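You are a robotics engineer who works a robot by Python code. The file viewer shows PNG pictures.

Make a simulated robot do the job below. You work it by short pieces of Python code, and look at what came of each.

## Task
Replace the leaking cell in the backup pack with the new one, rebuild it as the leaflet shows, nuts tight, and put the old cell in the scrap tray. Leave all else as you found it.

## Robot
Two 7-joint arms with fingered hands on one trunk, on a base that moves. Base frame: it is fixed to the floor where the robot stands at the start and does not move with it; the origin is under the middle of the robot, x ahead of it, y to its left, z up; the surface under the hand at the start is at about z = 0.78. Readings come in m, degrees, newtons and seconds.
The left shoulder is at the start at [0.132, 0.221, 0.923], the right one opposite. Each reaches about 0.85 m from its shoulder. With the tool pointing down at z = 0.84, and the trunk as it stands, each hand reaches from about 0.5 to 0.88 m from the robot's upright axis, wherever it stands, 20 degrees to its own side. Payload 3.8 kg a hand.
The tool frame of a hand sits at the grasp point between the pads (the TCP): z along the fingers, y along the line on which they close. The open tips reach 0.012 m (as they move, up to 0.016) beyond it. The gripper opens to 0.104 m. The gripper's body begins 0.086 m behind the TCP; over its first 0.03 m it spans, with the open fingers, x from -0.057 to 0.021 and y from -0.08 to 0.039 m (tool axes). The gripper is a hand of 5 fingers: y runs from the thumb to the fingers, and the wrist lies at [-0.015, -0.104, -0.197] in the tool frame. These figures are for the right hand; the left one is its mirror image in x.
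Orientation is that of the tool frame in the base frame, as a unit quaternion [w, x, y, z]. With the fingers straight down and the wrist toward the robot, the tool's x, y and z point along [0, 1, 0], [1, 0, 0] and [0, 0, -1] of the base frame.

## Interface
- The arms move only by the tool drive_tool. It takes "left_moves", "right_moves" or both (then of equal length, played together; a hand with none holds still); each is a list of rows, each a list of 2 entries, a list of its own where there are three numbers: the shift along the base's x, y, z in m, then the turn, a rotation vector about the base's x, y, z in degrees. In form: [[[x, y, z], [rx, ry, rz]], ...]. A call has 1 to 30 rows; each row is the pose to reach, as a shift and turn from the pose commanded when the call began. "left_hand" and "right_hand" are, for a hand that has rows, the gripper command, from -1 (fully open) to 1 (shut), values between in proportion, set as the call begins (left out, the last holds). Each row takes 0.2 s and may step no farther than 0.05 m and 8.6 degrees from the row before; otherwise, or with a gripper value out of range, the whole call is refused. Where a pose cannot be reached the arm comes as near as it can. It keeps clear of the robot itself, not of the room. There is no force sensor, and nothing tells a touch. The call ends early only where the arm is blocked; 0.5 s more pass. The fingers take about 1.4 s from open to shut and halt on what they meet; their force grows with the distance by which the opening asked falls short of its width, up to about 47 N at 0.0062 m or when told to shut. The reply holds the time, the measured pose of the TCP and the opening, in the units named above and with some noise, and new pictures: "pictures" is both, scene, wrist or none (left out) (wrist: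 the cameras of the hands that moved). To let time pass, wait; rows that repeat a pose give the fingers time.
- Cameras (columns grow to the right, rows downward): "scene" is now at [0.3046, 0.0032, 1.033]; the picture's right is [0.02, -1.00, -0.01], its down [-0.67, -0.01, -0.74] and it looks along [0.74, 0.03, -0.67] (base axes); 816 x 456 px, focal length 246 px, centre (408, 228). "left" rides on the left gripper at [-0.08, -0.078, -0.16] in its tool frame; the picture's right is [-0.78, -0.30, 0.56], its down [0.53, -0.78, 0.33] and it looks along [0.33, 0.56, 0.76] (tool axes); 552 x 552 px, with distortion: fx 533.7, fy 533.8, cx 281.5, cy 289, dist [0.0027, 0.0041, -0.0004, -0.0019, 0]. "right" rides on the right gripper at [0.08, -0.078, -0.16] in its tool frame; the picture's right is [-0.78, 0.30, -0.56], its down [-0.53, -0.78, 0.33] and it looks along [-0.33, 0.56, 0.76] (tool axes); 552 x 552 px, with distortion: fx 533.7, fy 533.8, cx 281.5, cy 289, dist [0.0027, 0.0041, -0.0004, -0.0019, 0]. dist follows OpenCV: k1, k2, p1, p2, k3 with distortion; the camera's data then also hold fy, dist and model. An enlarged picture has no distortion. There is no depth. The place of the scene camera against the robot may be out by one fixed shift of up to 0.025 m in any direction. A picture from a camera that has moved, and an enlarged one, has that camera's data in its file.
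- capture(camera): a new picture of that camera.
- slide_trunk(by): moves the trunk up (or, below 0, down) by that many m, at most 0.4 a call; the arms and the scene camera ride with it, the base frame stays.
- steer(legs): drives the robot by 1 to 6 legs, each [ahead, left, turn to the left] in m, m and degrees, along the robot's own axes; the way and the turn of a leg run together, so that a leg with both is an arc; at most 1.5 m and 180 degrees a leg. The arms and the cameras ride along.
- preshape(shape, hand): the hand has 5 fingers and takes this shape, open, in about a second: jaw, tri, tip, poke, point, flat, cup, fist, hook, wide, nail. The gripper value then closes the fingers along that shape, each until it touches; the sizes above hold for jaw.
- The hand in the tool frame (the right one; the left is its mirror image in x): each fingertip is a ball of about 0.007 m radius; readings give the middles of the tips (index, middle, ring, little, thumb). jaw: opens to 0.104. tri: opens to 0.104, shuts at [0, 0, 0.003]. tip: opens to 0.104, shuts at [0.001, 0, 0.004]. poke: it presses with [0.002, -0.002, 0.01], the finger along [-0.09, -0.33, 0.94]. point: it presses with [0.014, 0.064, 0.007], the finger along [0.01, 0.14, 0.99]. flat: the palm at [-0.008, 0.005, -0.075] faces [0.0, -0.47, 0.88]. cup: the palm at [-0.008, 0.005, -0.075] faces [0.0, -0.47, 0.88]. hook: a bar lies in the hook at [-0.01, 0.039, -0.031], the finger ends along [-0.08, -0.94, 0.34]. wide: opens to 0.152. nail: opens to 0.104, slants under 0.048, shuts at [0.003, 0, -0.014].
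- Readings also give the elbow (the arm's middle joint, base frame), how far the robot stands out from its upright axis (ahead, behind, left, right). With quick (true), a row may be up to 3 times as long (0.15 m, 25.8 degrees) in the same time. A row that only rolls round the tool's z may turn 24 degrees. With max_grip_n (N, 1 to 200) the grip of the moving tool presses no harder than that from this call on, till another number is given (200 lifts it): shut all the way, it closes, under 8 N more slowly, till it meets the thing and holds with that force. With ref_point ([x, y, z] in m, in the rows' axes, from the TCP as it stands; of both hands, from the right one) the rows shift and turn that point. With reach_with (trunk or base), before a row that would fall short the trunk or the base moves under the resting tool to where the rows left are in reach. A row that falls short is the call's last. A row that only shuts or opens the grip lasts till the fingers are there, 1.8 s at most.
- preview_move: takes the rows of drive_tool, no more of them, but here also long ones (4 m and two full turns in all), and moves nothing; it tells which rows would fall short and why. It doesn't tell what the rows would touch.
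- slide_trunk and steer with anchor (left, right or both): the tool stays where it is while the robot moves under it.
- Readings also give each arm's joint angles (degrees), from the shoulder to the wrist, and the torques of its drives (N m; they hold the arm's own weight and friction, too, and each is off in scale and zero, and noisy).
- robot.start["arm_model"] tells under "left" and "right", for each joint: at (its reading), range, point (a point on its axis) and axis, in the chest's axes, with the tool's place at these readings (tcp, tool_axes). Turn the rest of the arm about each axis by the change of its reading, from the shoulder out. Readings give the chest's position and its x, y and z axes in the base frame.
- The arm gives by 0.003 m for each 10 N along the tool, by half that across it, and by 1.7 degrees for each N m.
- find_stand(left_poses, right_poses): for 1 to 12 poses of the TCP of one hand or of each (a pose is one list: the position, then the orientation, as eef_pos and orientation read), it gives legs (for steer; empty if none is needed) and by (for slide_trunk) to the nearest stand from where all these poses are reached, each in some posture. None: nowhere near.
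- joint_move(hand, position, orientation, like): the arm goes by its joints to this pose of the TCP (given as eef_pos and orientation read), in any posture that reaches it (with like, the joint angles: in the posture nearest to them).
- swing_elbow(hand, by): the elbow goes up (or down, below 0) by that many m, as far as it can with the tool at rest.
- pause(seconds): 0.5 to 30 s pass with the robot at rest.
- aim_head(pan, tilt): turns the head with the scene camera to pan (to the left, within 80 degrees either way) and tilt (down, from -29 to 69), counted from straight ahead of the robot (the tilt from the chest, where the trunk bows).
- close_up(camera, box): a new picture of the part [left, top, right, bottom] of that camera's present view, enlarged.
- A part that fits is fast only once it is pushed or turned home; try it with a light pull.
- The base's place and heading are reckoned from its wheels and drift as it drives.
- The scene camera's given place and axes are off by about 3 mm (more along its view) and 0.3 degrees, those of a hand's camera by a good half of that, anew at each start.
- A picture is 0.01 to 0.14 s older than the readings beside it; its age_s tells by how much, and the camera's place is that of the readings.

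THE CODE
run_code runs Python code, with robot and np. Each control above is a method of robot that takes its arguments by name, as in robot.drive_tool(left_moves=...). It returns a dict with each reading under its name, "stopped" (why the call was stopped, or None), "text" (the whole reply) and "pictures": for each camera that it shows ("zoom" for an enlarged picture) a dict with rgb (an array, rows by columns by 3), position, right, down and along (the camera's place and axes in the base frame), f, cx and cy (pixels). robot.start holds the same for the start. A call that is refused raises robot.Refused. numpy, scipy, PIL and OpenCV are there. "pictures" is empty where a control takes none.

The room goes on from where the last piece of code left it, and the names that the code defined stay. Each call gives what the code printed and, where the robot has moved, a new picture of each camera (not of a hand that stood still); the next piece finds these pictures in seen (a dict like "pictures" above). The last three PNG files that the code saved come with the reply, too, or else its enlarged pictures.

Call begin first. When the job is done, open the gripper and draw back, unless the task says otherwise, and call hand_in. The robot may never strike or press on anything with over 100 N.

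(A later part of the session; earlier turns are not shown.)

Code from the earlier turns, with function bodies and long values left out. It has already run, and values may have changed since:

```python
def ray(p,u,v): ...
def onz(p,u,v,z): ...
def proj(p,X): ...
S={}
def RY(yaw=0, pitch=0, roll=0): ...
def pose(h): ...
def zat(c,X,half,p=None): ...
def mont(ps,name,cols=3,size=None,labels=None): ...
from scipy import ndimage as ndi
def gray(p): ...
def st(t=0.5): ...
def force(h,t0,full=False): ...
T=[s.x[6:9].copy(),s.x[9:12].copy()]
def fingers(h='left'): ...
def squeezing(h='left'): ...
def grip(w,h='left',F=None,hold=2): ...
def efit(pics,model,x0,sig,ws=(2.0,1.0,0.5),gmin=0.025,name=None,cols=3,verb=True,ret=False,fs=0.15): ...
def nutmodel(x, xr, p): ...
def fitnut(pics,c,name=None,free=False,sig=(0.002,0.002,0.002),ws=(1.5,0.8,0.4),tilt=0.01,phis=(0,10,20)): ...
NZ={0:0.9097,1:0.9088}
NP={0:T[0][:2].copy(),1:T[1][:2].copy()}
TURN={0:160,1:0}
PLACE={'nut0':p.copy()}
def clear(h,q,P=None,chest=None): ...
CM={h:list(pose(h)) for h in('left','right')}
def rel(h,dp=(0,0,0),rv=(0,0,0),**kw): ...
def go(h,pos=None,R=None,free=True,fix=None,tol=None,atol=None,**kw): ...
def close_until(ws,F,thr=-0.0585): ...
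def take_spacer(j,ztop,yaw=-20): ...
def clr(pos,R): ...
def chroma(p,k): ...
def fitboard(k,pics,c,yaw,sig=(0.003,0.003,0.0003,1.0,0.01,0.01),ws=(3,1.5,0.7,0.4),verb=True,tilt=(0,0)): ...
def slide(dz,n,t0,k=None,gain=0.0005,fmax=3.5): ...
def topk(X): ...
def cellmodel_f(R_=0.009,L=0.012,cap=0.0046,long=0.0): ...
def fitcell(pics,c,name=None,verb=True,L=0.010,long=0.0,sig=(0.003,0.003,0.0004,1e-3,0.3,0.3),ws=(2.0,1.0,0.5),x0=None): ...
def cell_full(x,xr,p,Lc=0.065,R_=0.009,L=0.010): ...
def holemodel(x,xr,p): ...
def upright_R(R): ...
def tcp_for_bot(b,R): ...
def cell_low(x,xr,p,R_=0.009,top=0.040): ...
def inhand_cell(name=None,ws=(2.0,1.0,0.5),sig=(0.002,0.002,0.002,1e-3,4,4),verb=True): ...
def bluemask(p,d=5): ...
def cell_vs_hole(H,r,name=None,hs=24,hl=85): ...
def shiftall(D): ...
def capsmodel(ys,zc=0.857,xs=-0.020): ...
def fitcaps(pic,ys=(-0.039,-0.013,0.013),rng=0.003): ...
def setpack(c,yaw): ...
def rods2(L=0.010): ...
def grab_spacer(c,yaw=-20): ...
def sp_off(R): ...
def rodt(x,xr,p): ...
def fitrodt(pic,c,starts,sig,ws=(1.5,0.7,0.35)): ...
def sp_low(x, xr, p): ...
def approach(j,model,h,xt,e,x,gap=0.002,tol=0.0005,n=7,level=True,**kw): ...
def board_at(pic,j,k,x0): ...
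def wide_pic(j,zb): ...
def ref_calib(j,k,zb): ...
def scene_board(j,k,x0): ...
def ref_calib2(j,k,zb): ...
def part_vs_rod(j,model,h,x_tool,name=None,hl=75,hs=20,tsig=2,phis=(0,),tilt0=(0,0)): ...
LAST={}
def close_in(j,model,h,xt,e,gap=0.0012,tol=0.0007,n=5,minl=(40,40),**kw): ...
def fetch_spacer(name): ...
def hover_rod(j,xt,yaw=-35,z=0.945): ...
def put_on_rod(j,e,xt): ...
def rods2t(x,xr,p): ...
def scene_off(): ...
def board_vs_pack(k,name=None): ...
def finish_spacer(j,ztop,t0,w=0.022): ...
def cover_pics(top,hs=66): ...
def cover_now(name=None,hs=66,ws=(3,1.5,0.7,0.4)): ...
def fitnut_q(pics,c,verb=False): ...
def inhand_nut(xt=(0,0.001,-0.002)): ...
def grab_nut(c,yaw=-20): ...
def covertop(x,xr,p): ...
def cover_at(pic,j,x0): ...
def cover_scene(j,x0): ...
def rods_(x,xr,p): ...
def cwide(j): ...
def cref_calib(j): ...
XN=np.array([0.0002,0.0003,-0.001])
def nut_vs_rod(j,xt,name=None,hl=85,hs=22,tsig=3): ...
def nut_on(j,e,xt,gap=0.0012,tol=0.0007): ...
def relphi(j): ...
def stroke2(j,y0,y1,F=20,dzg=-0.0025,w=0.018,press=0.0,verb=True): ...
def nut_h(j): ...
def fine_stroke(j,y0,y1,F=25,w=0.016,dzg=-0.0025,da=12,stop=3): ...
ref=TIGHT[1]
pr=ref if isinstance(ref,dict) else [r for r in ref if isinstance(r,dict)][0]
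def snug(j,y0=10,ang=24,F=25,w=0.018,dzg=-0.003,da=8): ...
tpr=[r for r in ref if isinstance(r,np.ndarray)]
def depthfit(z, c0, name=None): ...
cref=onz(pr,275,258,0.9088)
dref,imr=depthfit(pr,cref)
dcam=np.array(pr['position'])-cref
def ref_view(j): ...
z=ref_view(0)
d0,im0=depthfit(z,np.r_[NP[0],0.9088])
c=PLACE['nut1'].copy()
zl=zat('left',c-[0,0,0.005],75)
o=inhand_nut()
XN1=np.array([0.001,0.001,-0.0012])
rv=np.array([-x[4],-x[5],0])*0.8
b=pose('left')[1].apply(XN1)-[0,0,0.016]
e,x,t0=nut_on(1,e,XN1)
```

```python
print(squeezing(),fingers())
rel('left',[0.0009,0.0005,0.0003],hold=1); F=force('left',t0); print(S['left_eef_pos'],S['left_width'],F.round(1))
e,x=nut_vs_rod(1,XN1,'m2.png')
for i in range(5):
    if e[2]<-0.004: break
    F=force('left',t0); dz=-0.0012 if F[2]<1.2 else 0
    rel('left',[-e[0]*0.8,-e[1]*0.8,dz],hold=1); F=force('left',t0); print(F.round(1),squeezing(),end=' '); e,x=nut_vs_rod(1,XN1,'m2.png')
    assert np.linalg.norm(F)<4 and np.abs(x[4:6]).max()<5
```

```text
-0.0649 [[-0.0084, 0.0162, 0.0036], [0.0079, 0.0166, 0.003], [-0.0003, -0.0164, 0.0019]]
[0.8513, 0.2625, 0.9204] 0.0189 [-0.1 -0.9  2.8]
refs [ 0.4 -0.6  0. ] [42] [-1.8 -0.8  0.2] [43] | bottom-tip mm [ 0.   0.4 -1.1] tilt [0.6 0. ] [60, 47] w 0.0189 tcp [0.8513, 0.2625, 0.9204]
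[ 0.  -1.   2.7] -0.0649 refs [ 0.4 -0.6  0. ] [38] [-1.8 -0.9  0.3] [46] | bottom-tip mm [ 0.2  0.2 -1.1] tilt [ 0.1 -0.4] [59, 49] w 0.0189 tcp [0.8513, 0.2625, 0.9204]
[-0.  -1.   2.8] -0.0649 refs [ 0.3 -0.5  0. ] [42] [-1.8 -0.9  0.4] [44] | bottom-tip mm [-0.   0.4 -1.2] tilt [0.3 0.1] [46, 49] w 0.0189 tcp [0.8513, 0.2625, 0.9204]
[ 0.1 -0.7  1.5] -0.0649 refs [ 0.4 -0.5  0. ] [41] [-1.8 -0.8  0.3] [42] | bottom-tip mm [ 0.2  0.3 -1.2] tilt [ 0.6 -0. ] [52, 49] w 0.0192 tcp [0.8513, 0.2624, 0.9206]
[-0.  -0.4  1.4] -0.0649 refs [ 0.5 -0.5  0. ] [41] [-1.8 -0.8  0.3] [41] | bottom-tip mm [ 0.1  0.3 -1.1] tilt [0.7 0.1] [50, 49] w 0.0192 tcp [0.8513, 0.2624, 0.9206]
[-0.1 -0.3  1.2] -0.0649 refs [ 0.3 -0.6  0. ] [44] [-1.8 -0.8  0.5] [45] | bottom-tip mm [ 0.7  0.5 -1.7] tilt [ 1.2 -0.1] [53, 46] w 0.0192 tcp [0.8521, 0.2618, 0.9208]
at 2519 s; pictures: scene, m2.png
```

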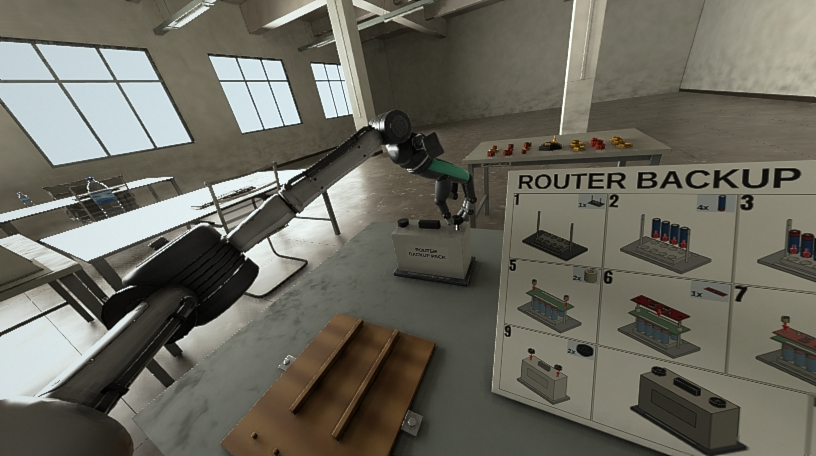

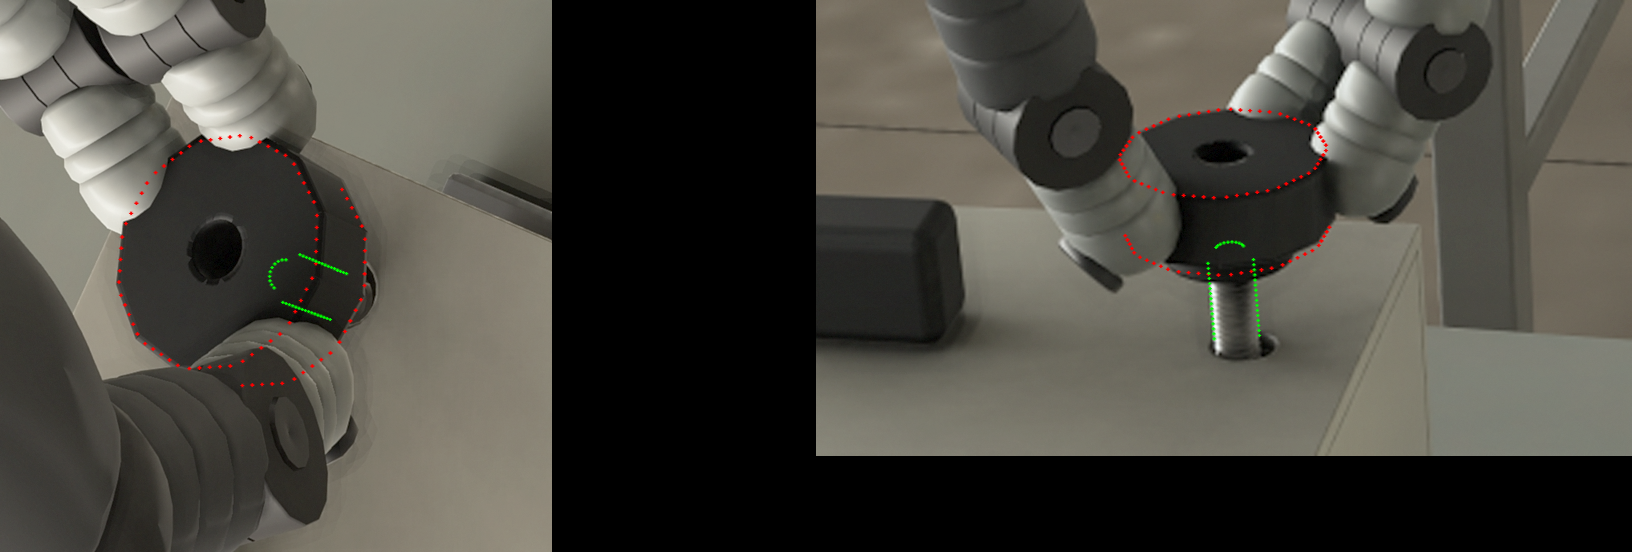

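```python
for i,(d,rz) in enumerate([((0,-0.0003,-0.0006),-6),((0,0,-0.0004),-6),((-0.0004,0,0),6),((0,0.0005,0),6),((0.0006,0,0),-6),((0,-0.0007,0),-6)]):
    F=force('left',t0); d=np.array(d)
    if F[2]>2.5: d[2]=0.0003
    rel('left',d,rv=[0,0,rz],astep=3,hold=1); F=force('left',t0); print(F.round(1),squeezing(),end=' '); e,x=nut_vs_rod(1,XN1,'m2.png')
    assert np.linalg.norm(F)<5 and np.abs(x[4:6]).max()<5
    if e[2]<-0.0024 and F[2]<1.2: break
```

```text
[ 0.7  0.4 -0.2] -0.0649 refs [0.  0.5 0. ] [46] [-1.8 -0.8  0.2] [40] | bottom-tip mm [ 0.8 -0.4 -2.3] tilt [ 0.9 -0.7] [55, 47] w 0.0188 tcp [0.8529, 0.2614, 0.9188]
[1.5 0.7 0. ] -0.0649 refs [-0.9  0.9  0. ] [38] [-1.8 -0.8  0.3] [41] | bottom-tip mm [ 0.3 -0.1 -2.2] tilt [ 1.3 -0.9] [52, 51] w 0.0188 tcp [0.8525, 0.2618, 0.9189]
[ 0.4 -0.2  0.1] -0.0656 refs [-0.9  0.5  0. ] [43] [-1.8 -0.9  0.4] [40] | bottom-tip mm [ 0.7  0.8 -2.4] tilt [ 3.3 -1.8] [52, 42] w 0.018 tcp [0.8517, 0.2617, 0.9187]
[ 0.4 -0.9 -0.7] -0.0628 refs [0.1 1.2 0. ] [41] [-1.8 -0.8  0.3] [46] | bottom-tip mm [ 0.7  0.8 -2.3] tilt [ 0.5 -1.3] [49, 43] w 0.0178 tcp [0.8533, 0.2614, 0.9207]
[ 0.8 -0.3  0.1] -0.0657 refs [-0.2  0.3  0. ] [42] [-1.8 -0.8  0.3] [43] | bottom-tip mm [ 0.4  0.7 -2.5] tilt [ 1.8 -0.9] [46, 42] w 0.015 tcp [0.8537, 0.2614, 0.9203]
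at 2526 s; pictures: scene, left, m2.png
```

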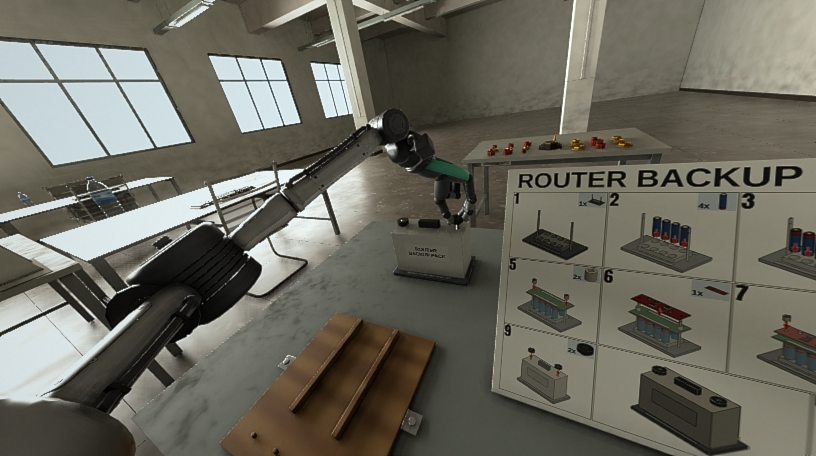

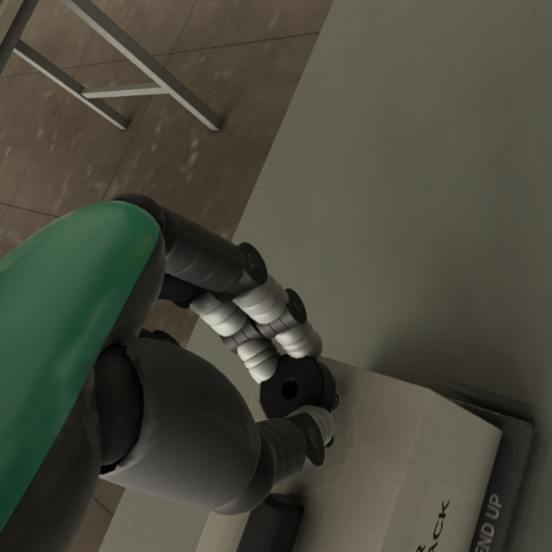

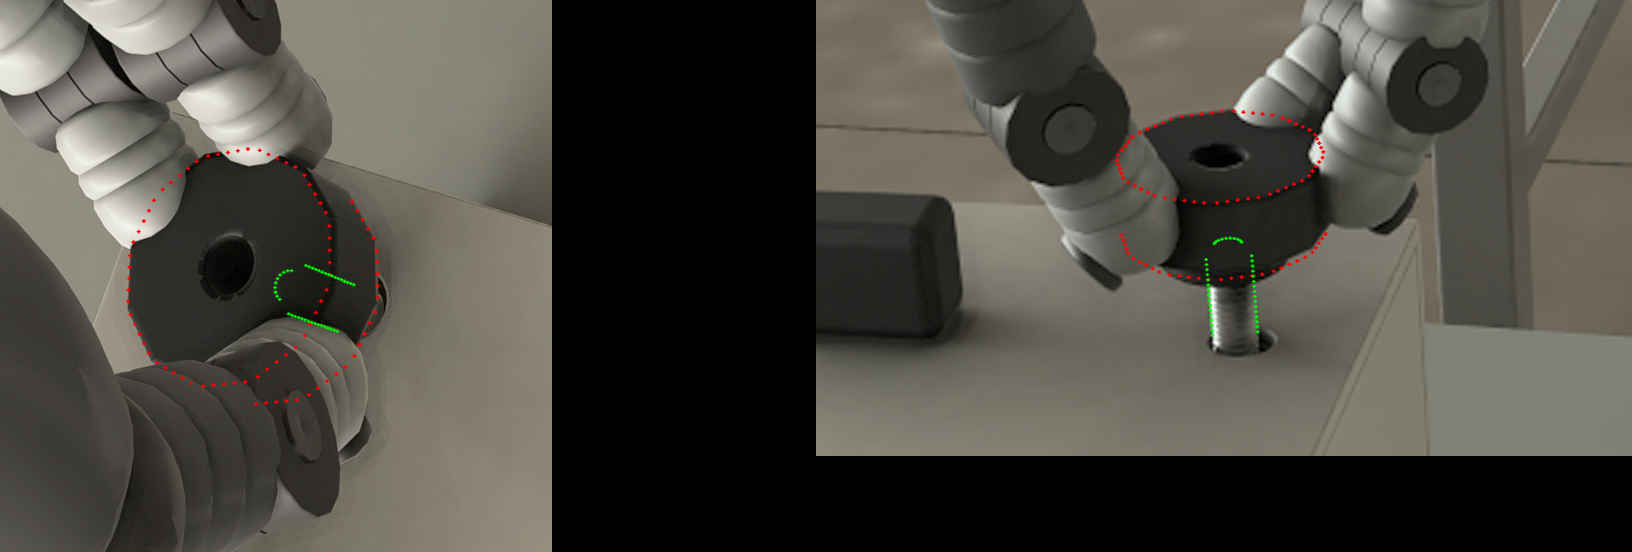

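```python
print(S['left_width'],fingers(),squeezing())
for i in range(7):
    F=force('left',t0); c=np.clip(F[:2]-np.clip(F[:2],-0.5,0.5),-1,1)*0.0005
    rel('left',[c[0],c[1],-0.0016],step=0.004,hold=1); F=force('left',t0); print(S['left_eef_pos'],S['left_width'],F.round(1),squeezing())
    if np.linalg.norm(F)>2.2: break
e,x=nut_vs_rod(1,XN1+[0,0,0.001],'m.png'); print('top z',x[2],fingers())
```

```text
0.015 [[-0.0087, 0.015, 0.0038], [0.009, 0.015, 0.0027], [-0.0011, -0.013, 0.0028]] -0.063
[0.8525, 0.2631, 0.9188] 0.0161 [ 0.4  0.2 -0.2] -0.063
[0.853, 0.2628, 0.916] 0.0167 [0.3 0.3 0. ] -0.0589
[0.8519, 0.2614, 0.9154] 0.0162 [ 0.2  0.3 -0.3] -0.058
[0.852, 0.263, 0.9123] 0.0166 [ 0.5  0.1 -0.1] -0.0572
[0.8546, 0.2617, 0.9124] 0.0162 [ 0.9 -0.1 -0.7] -0.0572
[0.8522, 0.263, 0.9107] 0.0166 [0.  0.4 0.9] -0.0572
[0.8537, 0.2625, 0.9097] 0.0166 [0.2 0.4 1.4] -0.0572
refs [-0.2  0.1  0. ] [43] [-1.8 -0.8  0.3] [37] | bottom-tip mm [  1.1   0.1 -11.1] tilt [-0.5 -0.3] [64, 45] w 0.0166 tcp [0.8537, 0.2625, 0.9095]
top z 0.9122164810432666 [[-0.0096, 0.0153, 0.0043], [0.0079, 0.0157, 0.0022], [-0.0005, -0.0151, 0.0033]]
at 2531 s; pictures: scene, left, m.png
```

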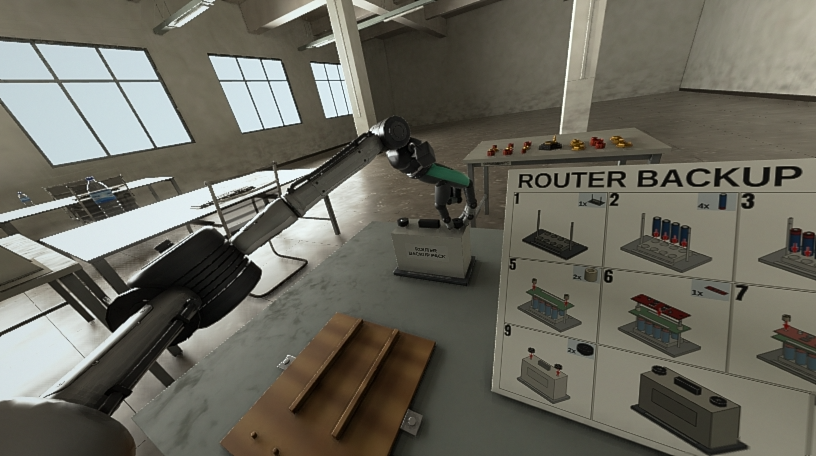

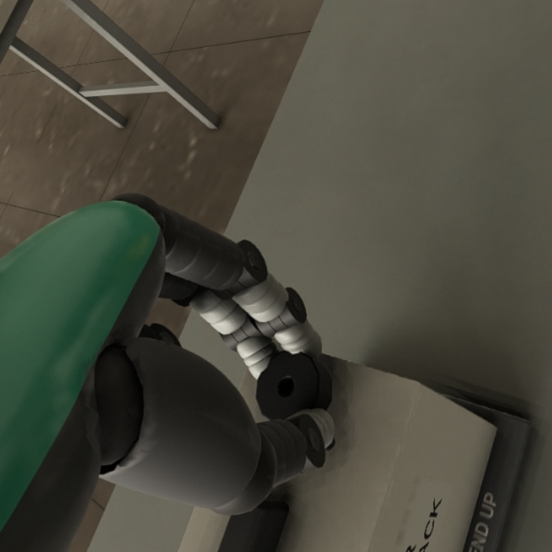

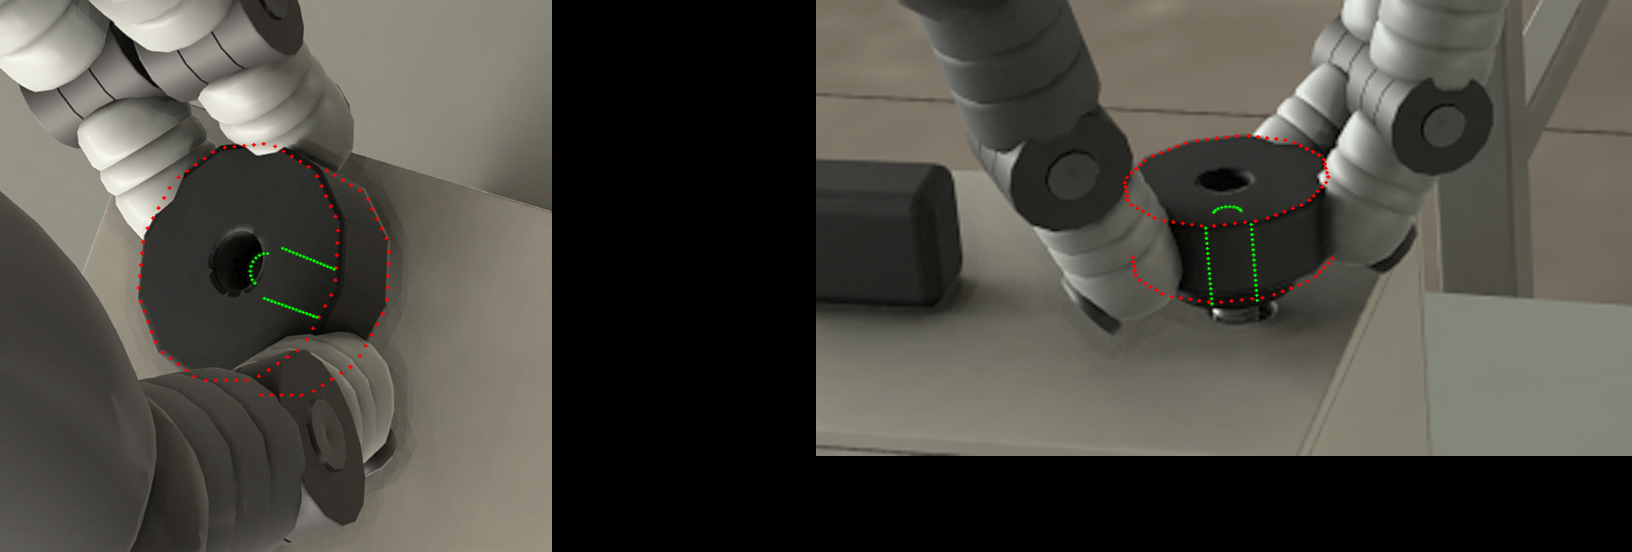

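```python
NP[1]=T[1][:2].copy(); NZ[1]=0.9123; TURN[1]=0
rel('left',[0,0,0.0008],hold=1); grip(0.040,F=16); st()
for y in (42,0,-68): print(y,clr(np.r_[NP[1],0.907],RY(y)))
o=nut_h(1)
for k in range(4):
    s,o2=stroke2(1,40,-68,F=16); o=nut_h(1); print('   clear',clear('left',S['left_joint angles']))
    if abs(o[0][2]-NZ[1])<0.001: NZ[1]=0.5*NZ[1]+0.5*o[0][2]
    if abs(s)>8: break
mont([o2[1][0],o[1][0]],'m.png',cols=2)
```

```text
42 (True, (0.033, 'wrist'))
0 (True, (0.023, 'cam'))
-68 (True, (0.126, 'fing'))
   nut top by scene [0.8544 0.2617 0.9146] [66] [41]
stroke 1 turn -108 e [-1.3 -0.1] F0 [-0.9 -1.3 -0.4] w 0.0188 0.0193 phi 10.4 8.9 19.3 19.3 slip -1.7 inl [64] [59] tcp [0.854  0.2622 0.9094]
   nut top by scene [0.8544 0.2622 0.9125] [72] [44]
   clear (0.125, 'fing')
stroke 1 turn -216 e [-0.3 -0.6] F0 [-2.5 -1.3 -1.1] w 0.0202 0.0195 phi 18.9 18.5 2.8 4.4 slip 2.0 inl [60] [61] tcp [0.8546 0.263  0.9111]
   nut top by scene [0.8544 0.262  0.9122] [63] [40]
   clear (0.126, 'fing')
stroke 1 turn -324 e [-0.3 -2. ] F0 [ 0.  -0.6 -1.5] w 0.0205 0.0193 phi 1.4 1.7 12.6 14.7 slip -1.3 inl [61] [55] tcp [0.8528 0.2617 0.9104]
   nut top by scene [0.8543 0.2622 0.9119] [67] [43]
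   clear (0.125, 'fing')
stroke 1 turn -432 e [0.7 0.8] F0 [-2.4 -1.6 -0.9] w 0.0197 0.0205 phi 14.1 13.0 29.6 29.4 slip 4.3 inl [64] [63] tcp [0.8539 0.2623 0.9097]
   nut top by scene [0.8544 0.2615 0.9136] [61] [40]
   clear (0.126, 'fing')
at 2588 s; pictures: scene, left, m.png
```

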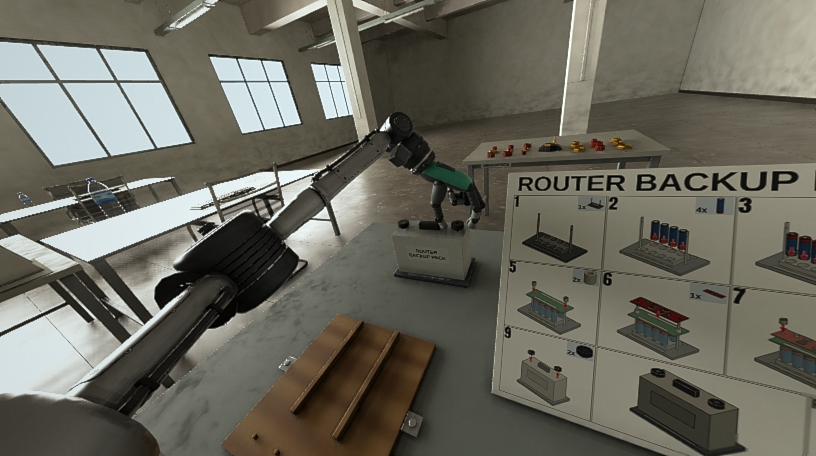

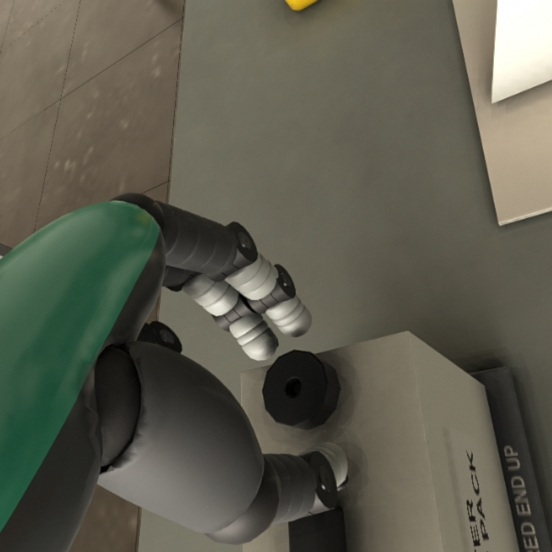

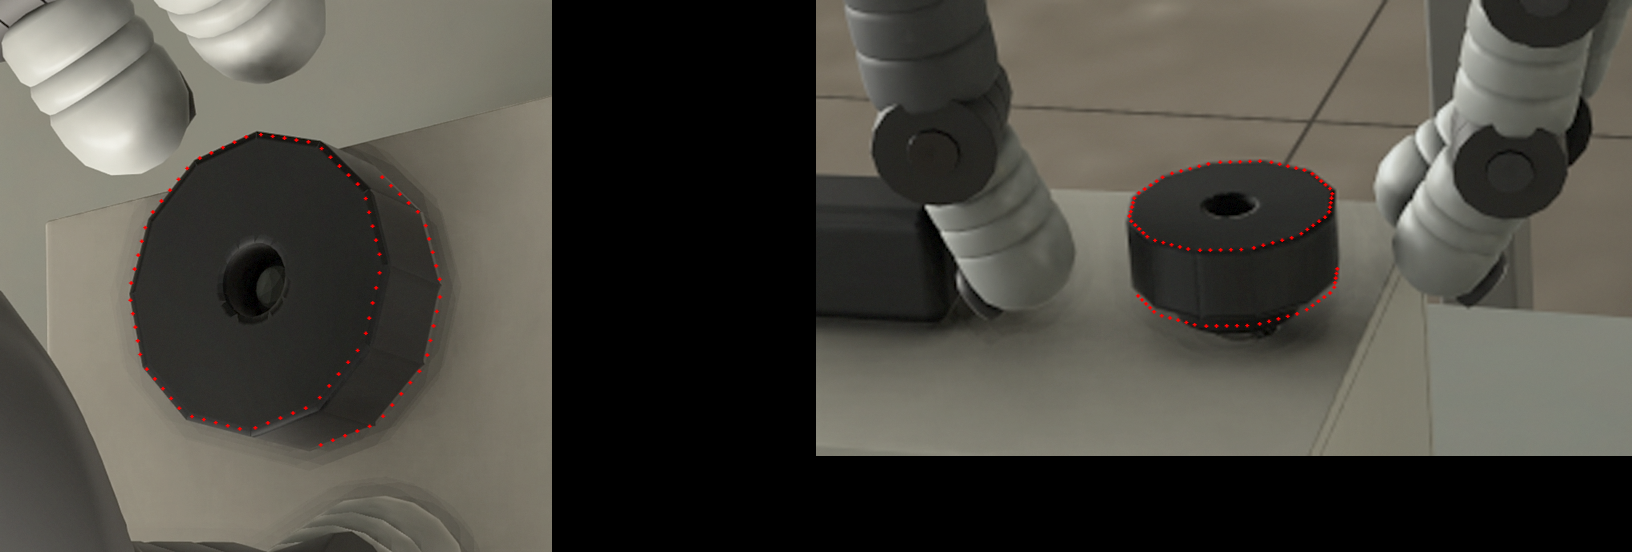

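```python
NZ[1]=0.9116
for k in range(8):
    z0=NZ[1]; s,o2=stroke2(1,40,-68,F=16); NZ[1]=z0-0.0003; o=nut_h(1)
    if abs(s)>8: break
print(NZ[1]); mont([o2[1][0],o[1][0]],'m.png',cols=2)
```

```text
stroke 1 turn -540 e [-0.4 -0.4] F0 [-2.2 -0.9 -0.8] w 0.0215 0.0202 phi 28.7 0.4 15.8 15.4 slip 3.2 inl [62] [56] tcp [0.8551 0.262  0.9085]
   nut top by scene [0.8544 0.2622 0.9113] [69] [40]
stroke 1 turn -648 e [-0.7  0.1] F0 [-1.3 -2.2 -0.7] w 0.0213 0.0205 phi 16.0 14.4 27.0 26.2 slip 0.4 inl [62] [62] tcp [0.8541 0.262  0.9074]
   nut top by scene [0.8543 0.2621 0.911 ] [67] [45]
stroke 1 turn -756 e [-0.6 -0.5] F0 [-2.2 -1.4 -1.9] w 0.0217 0.0207 phi 26.8 27.2 13.7 12.4 slip 4.8 inl [67] [57] tcp [0.8539 0.2627 0.9062]
   nut top by scene [0.8543 0.2623 0.9107] [67] [41]
stroke 1 turn -864 e [-1.2  0.7] F0 [-2.2 -1.6 -1. ] w 0.0213 0.0211 phi 12.3 12.4 26.5 26.3 slip 2.2 inl [64] [61] tcp [0.8557 0.2633 0.9058]
   nut top by scene [0.8543 0.2621 0.9104] [66] [44]
stroke 1 turn -972 e [1.8 1.3] F0 [-2.4 -2.6 -0.7] w 0.0215 0.0207 phi 29.4 25.7 9.5 6.0 slip 1.4 inl [68] [56] tcp [0.8548 0.2614 0.9067]
   nut top by scene [0.8543 0.2623 0.91  ] [61] [39]
stroke 1 turn -1080 e [-0.4  1. ] F0 [-2.5 -0.4 -1. ] w 0.0213 0.0211 phi 8.9 9.2 19.0 22.1 slip -2.1 inl [58] [61] tcp [0.8549 0.2633 0.9059]
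   nut top by scene [0.8544 0.2622 0.9098] [70] [38]
stroke 1 turn -1188 e [-1.8 -3.3] F0 [ 0.4 -0.3 -0.6] w 0.0194 0.0199 phi 24.3 19.5 0.3 0.6 slip -1.0 inl [68] [63] tcp [0.8537 0.2603 0.9055]
   nut top by scene [0.8544 0.262  0.9095] [64] [45]
stroke 1 turn -1296 e [-2.9  0.5] F0 [-0.7 -2.2 -2.2] w 0.0215 0.0206 phi 1.5 1.7 14.9 13.3 slip 0.8 inl [67] [60] tcp [0.8534 0.2623 0.905 ]
   nut top by scene [0.8544 0.2617 0.9111] [65] [40]
0.9092000000000002
at 2700 s; pictures: scene, m.png
```

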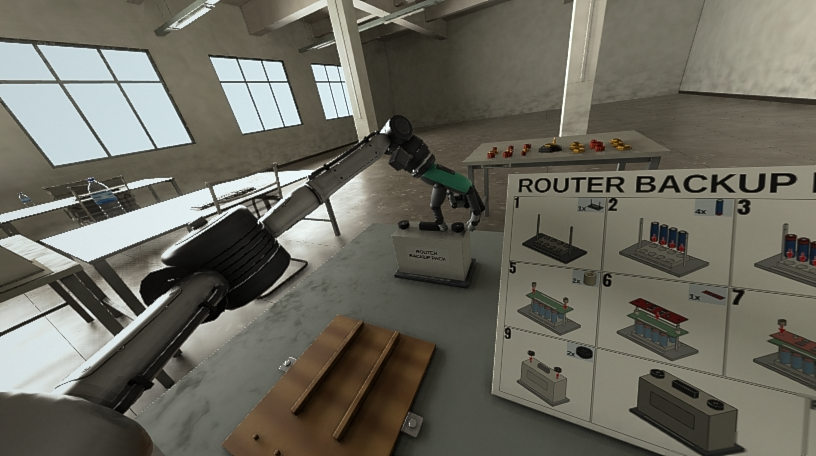

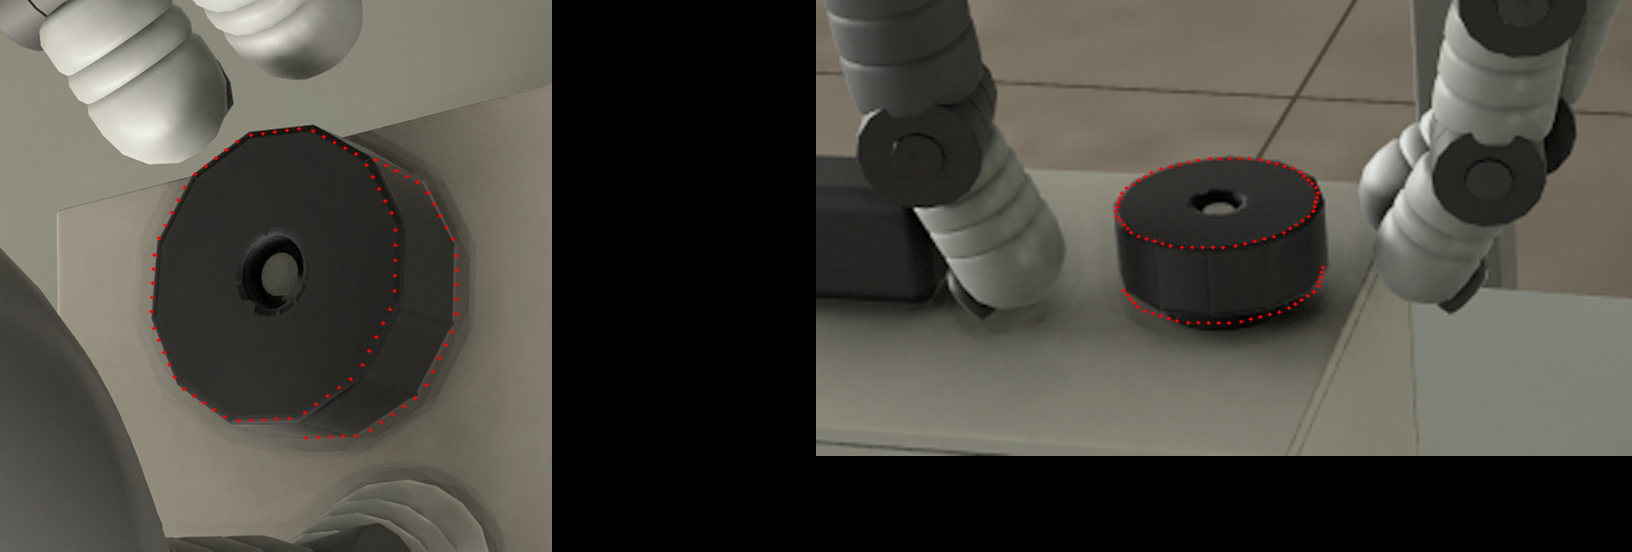

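```python
NZ[1]=0.9089; stops=0
for k in range(9):
    tot,o2=snug(1,y0=(10,20,0)[k%3],ang=48 if stops==0 else 24,da=12 if stops==0 else 8)
    if tot>-20 and stops==0: stops=1
    elif stops and tot>-3: stops+=1
    if stops>=3: break
o=nut_h(1); mont([o2[1][0],o[1][0]],'m.png',cols=2)
```

```text
snug 1 y0 10 phi 10.2 -> 24.6 steps [  0.7  -8.3 -14.1 -10.7 -12.9  -0.3] net -45.6 TURN -1342 w 0.0195 F [-2.3, 0.8, 0.0] nut at [0.855 0.264]
     tips [[-0.0089, 0.015, 0.0034], [0.0088, 0.0157, 0.0036], [-0.0006, -0.0188, 0.0031]] -> [[-0.009, 0.0143, 0.0037], [0.0082, 0.016, 0.0035], [0.0003, -0.0188, 0.0028]]
snug 1 y0 20 phi 25.1 -> 15.4 steps [ -0.5 -11.6  -3.1  11.9  -5.5  -1. ] net -9.7 TURN -1351 w 0.019 F [-3.9, 3.5, 0.2] nut at [0.8544 0.2633]
     tips [[-0.0086, 0.0171, 0.0034], [0.009, 0.0159, 0.003], [0.0001, -0.018, 0.0026]] -> [[-0.009, 0.0144, 0.003], [0.0087, 0.0155, 0.0026], [0.0002, -0.0173, 0.0033]]
snug 1 y0 0 phi 15.8 -> 28.9 steps [ 0.2 -4.7 -9.2 -3.4  0.1] net -16.9 TURN -1368 w 0.0186 F [0.6, 4.0, -1.1] nut at [0.8547 0.2639]
     tips [[-0.009, 0.0159, 0.0034], [0.0084, 0.0158, 0.0028], [0.0003, -0.0191, 0.0029]] -> [[-0.009, 0.0176, 0.0048], [0.0083, 0.0162, 0.0041], [-0.0005, -0.0191, 0.0032]]
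snug 1 y0 10 phi 28.4 -> 11.7 steps [ 2.8 -5.9 -6.2 -8.9  1.4] net -16.7 TURN -1385 w 0.0167 F [-0.2, 1.6, 0.6] nut at [0.8555 0.2636]
     tips [[-0.0087, 0.0149, 0.0032], [0.0083, 0.0148, 0.0025], [-0.0001, -0.0155, 0.0019]] -> [[-0.008, 0.015, 0.0038], [0.0096, 0.0161, 0.0032], [-0.0003, -0.0178, 0.0037]]
snug 1 y0 20 phi 11.7 -> 24.7 steps [-0.3 -6.1 -8.1 -3.4  0.9] net -17.0 TURN -1402 w 0.0165 F [-1.1, -1.0, -1.3] nut at [0.8553 0.2617]
     tips [[-0.0079, 0.0136, 0.0028], [0.0077, 0.0148, 0.0024], [-0.0006, -0.0159, 0.0016]] -> [[-0.0097, 0.0145, 0.0042], [0.0096, 0.0142, 0.0042], [-0.0012, -0.0169, 0.0034]]
snug 1 y0 0 phi 24.8 -> 16.8 steps [-0.4 -4.8 -3.5  0.1  0.7] net -8.0 TURN -1410 w 0.0151 F [-1.5, 3.1, 0.4] nut at [0.8558 0.2625]
     tips [[-0.0092, 0.0157, 0.0042], [0.0089, 0.015, 0.0027], [-0.0001, -0.0163, 0.0035]] -> [[-0.0083, 0.0152, 0.0045], [0.0085, 0.014, 0.003], [0.0006, -0.0155, 0.0033]]
snug 1 y0 10 phi 16.8 -> 15.0 steps [ 0.4  0.2 -0.5 -3.2  1.2] net -1.8 TURN -1412 w 0.0155 F [0.6, -0.7, 1.1] nut at [0.8544 0.263 ]
     tips [[-0.0092, 0.0148, 0.0039], [0.0089, 0.0168, 0.0028], [-0.0002, -0.016, 0.0037]] -> [[-0.0094, 0.0153, 0.0042], [0.0095, 0.0177, 0.004], [-0.002, -0.0161, 0.0029]]
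snug 1 y0 20 phi 15.7 -> 4.1 steps [ -2.   -2.2 -10.7  -6.6  10. ] net -11.6 TURN -1423 w 0.0199 F [-4.9, 2.5, -1.2] nut at [0.8559 0.2629]
     tips [[-0.0099, 0.0174, 0.0033], [0.0083, 0.0164, 0.0013], [-0.0002, -0.0172, 0.001]] -> [[-0.0084, 0.0169, 0.0046], [0.0093, 0.0148, 0.002], [-0.0002, -0.0178, 0.0023]]
snug 1 y0 0 phi 24.9 -> 19.6 steps [-0.6 -2.7  3.1 -1.1 -4.1] net -5.3 TURN -1429 w 0.0195 F [-0.3, 1.8, 0.6] nut at [0.8541 0.2631]
     tips [[-0.0092, 0.0167, 0.0031], [0.0089, 0.0166, 0.0029], [-0.0006, -0.0171, 0.0014]] -> [[-0.0086, 0.0153, 0.0035], [0.0082, 0.0169, 0.0039], [0.0003, -0.0171, 0.0034]]
   nut top by scene [0.8544 0.2618 0.9085] [68] [35]
at 2832 s; pictures: scene, left, m.png
```

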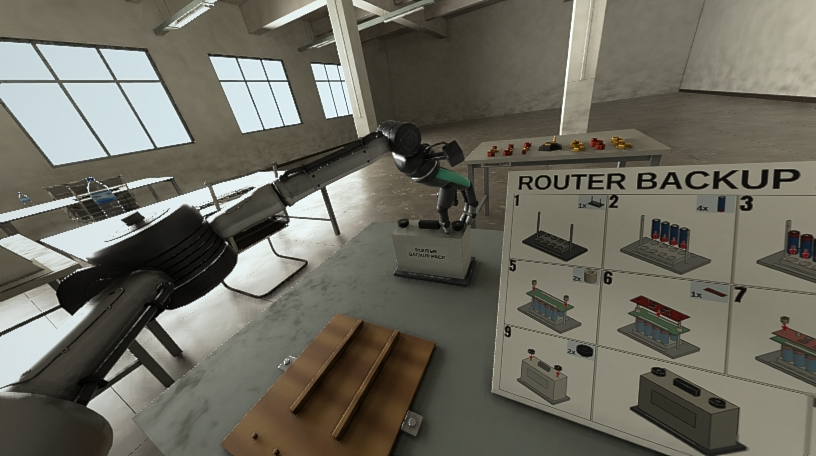

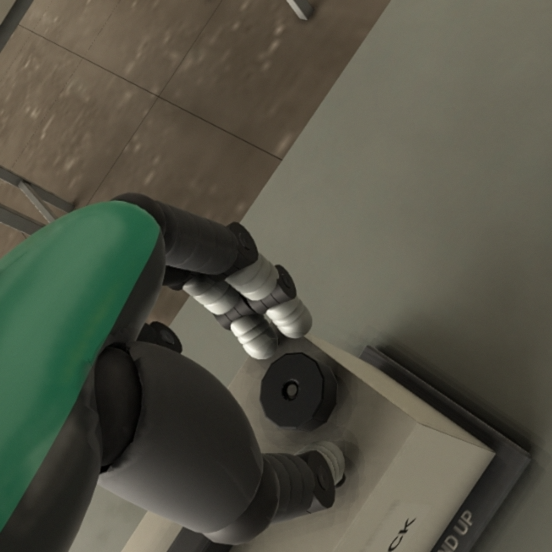

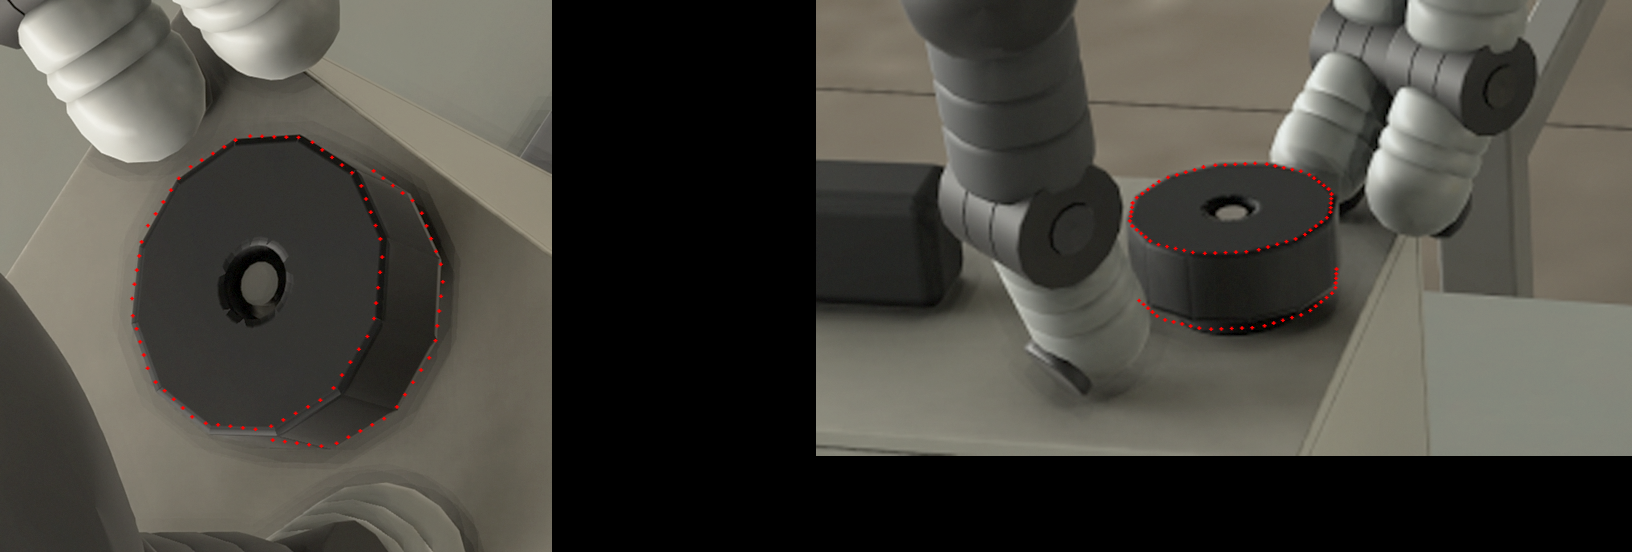

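```python
st()
print(TURN, NP, NZ)
```

```text
{0: np.float64(-1533.1209400915905), 1: np.float64(-1428.572102863367)} {0: array([0.8442, 0.3925]), 1: array([0.8543, 0.2623])} {0: 0.9088, 1: 0.9089}
at 2832 s; pictures: scene
```

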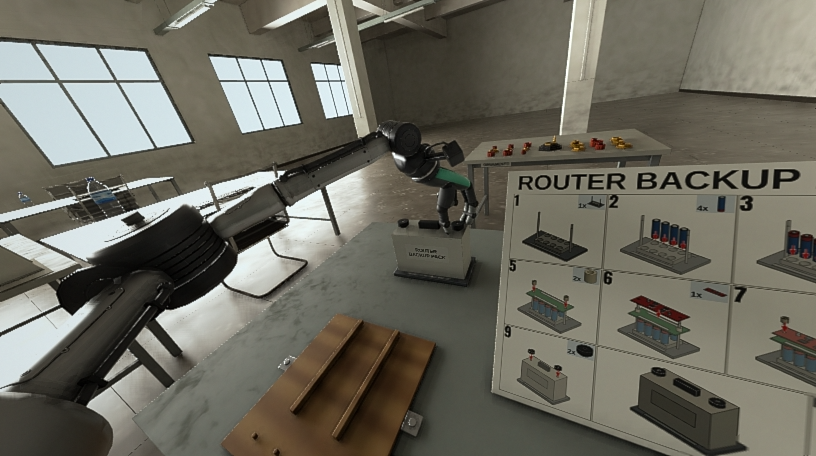

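```python
for y0 in (10,20):
    tot,o=snug(1,y0=y0,ang=24,F=25,w=0.017)
print(S['left_eef_pos'],S['left_width'])
z=zat('left',np.array([*NP[1],NZ[1]-0.004]),90); mont([z],'a.png')
```

```text
snug 1 y0 10 phi 24.0 -> 11.0 steps [  0.1  -1.7  -1.8 -10.8   1.2] net -13.0 TURN -1442 w 0.0189 F [0.0, 5.4, 0.3] nut at [0.8547 0.262 ]
     tips [[-0.009, 0.0163, 0.0044], [0.0086, 0.0159, 0.0039], [-0.0003, -0.0194, 0.0032]] -> [[-0.0093, 0.016, 0.0033], [0.0095, 0.0136, 0.003], [0.0003, -0.0184, 0.003]]
snug 1 y0 20 phi 11.9 -> 19.9 steps [-0.8 -0.7 -8.5 -9.3 -2.7] net -22.0 TURN -1464 w 0.0196 F [-1.8, 3.8, -0.9] nut at [0.8541 0.2613]
     tips [[-0.0093, 0.0172, 0.0035], [0.0078, 0.0151, 0.0038], [0.0004, -0.0168, 0.0035]] -> [[-0.0092, 0.0172, 0.0022], [0.0099, 0.0155, 0.0037], [0.0002, -0.0173, 0.0032]]
[0.8532, 0.2624, 0.907] 0.0404
at 2860 s; pictures: scene, left, a.png
```

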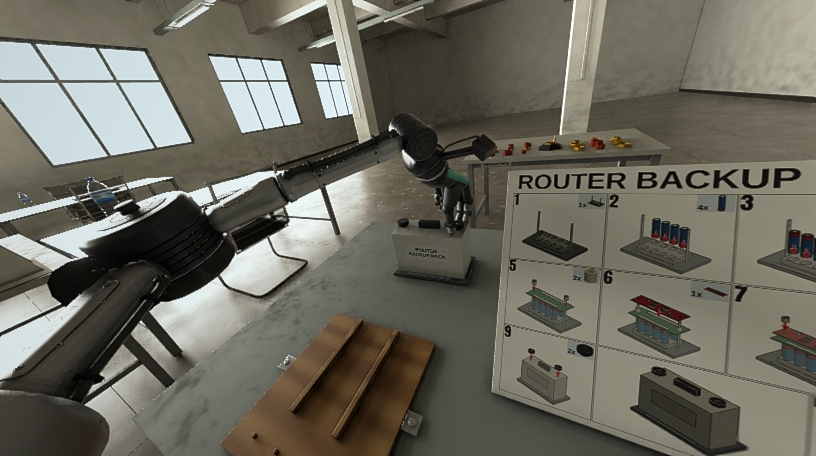

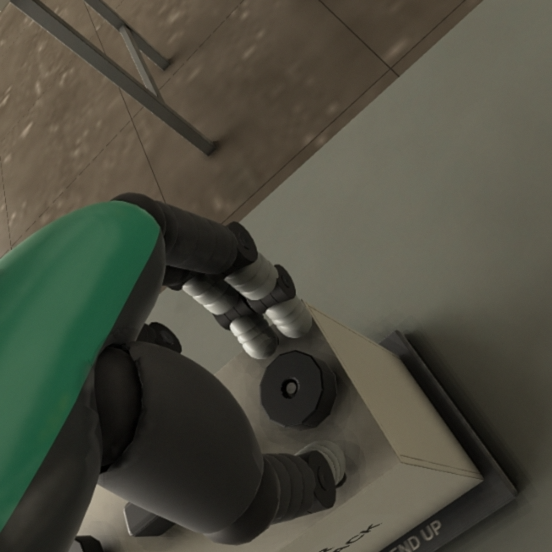

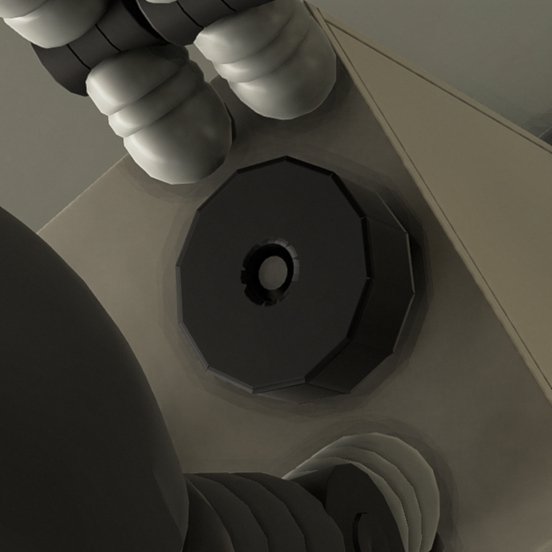

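```python
res=[]
for y0 in (20,20,15):
    tot,o=snug(1,y0=y0,ang=24,F=25,w=0.017); res.append(tot)
    if len(res)>=2 and abs(res[-1])<3 and abs(res[-2])<3: break
print(res,S['left_eef_pos'],S['left_width'])
```

```text
snug 1 y0 20 phi 24.7 -> 15.9 steps [ 0.8  0.5  0.3 -9.7 -0.8] net -8.8 TURN -1472 w 0.019 F [-0.8, 4.7, 0.8] nut at [0.8547 0.263 ]
     tips [[-0.0083, 0.016, 0.005], [0.0094, 0.0163, 0.0034], [0.0015, -0.0182, 0.0033]] -> [[-0.0088, 0.0166, 0.0036], [0.009, 0.0152, 0.0032], [-0.0003, -0.0178, 0.0019]]
snug 1 y0 20 phi 18.4 -> 12.6 steps [-2.4 -1.   2.  -5.4  0.9] net -5.9 TURN -1478 w 0.0202 F [-2.7, 6.6, -1.0] nut at [0.8552 0.2618]
     tips [[-0.0083, 0.0164, 0.0025], [0.0086, 0.0162, 0.0029], [-0.0007, -0.0175, 0.0032]] -> [[-0.0096, 0.0176, 0.0028], [0.0078, 0.0145, 0.0019], [0.0003, -0.0169, 0.0019]]
snug 1 y0 15 phi 12.5 -> 12.4 steps [-1.7  1.6  0.   0.5 -0.5] net -0.1 TURN -1478 w 0.0164 F [-0.8, 0.8, -0.6] nut at [0.8549 0.2633]
     tips [[-0.0085, 0.0157, 0.0039], [0.0085, 0.0162, 0.0044], [0.0006, -0.0171, 0.0024]] -> [[-0.0086, 0.0148, 0.0034], [0.0092, 0.0153, 0.0043], [0.0003, -0.0158, 0.0029]]
[np.float64(-8.814255821740073), np.float64(-5.861522740861881), np.float64(-0.11880786233833973)] [0.8537, 0.2617, 0.9046] 0.0389
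at 2898 s; pictures: scene, left, 5593_zoom.png, 5597_zoom.png, 5601_zoom.png
```

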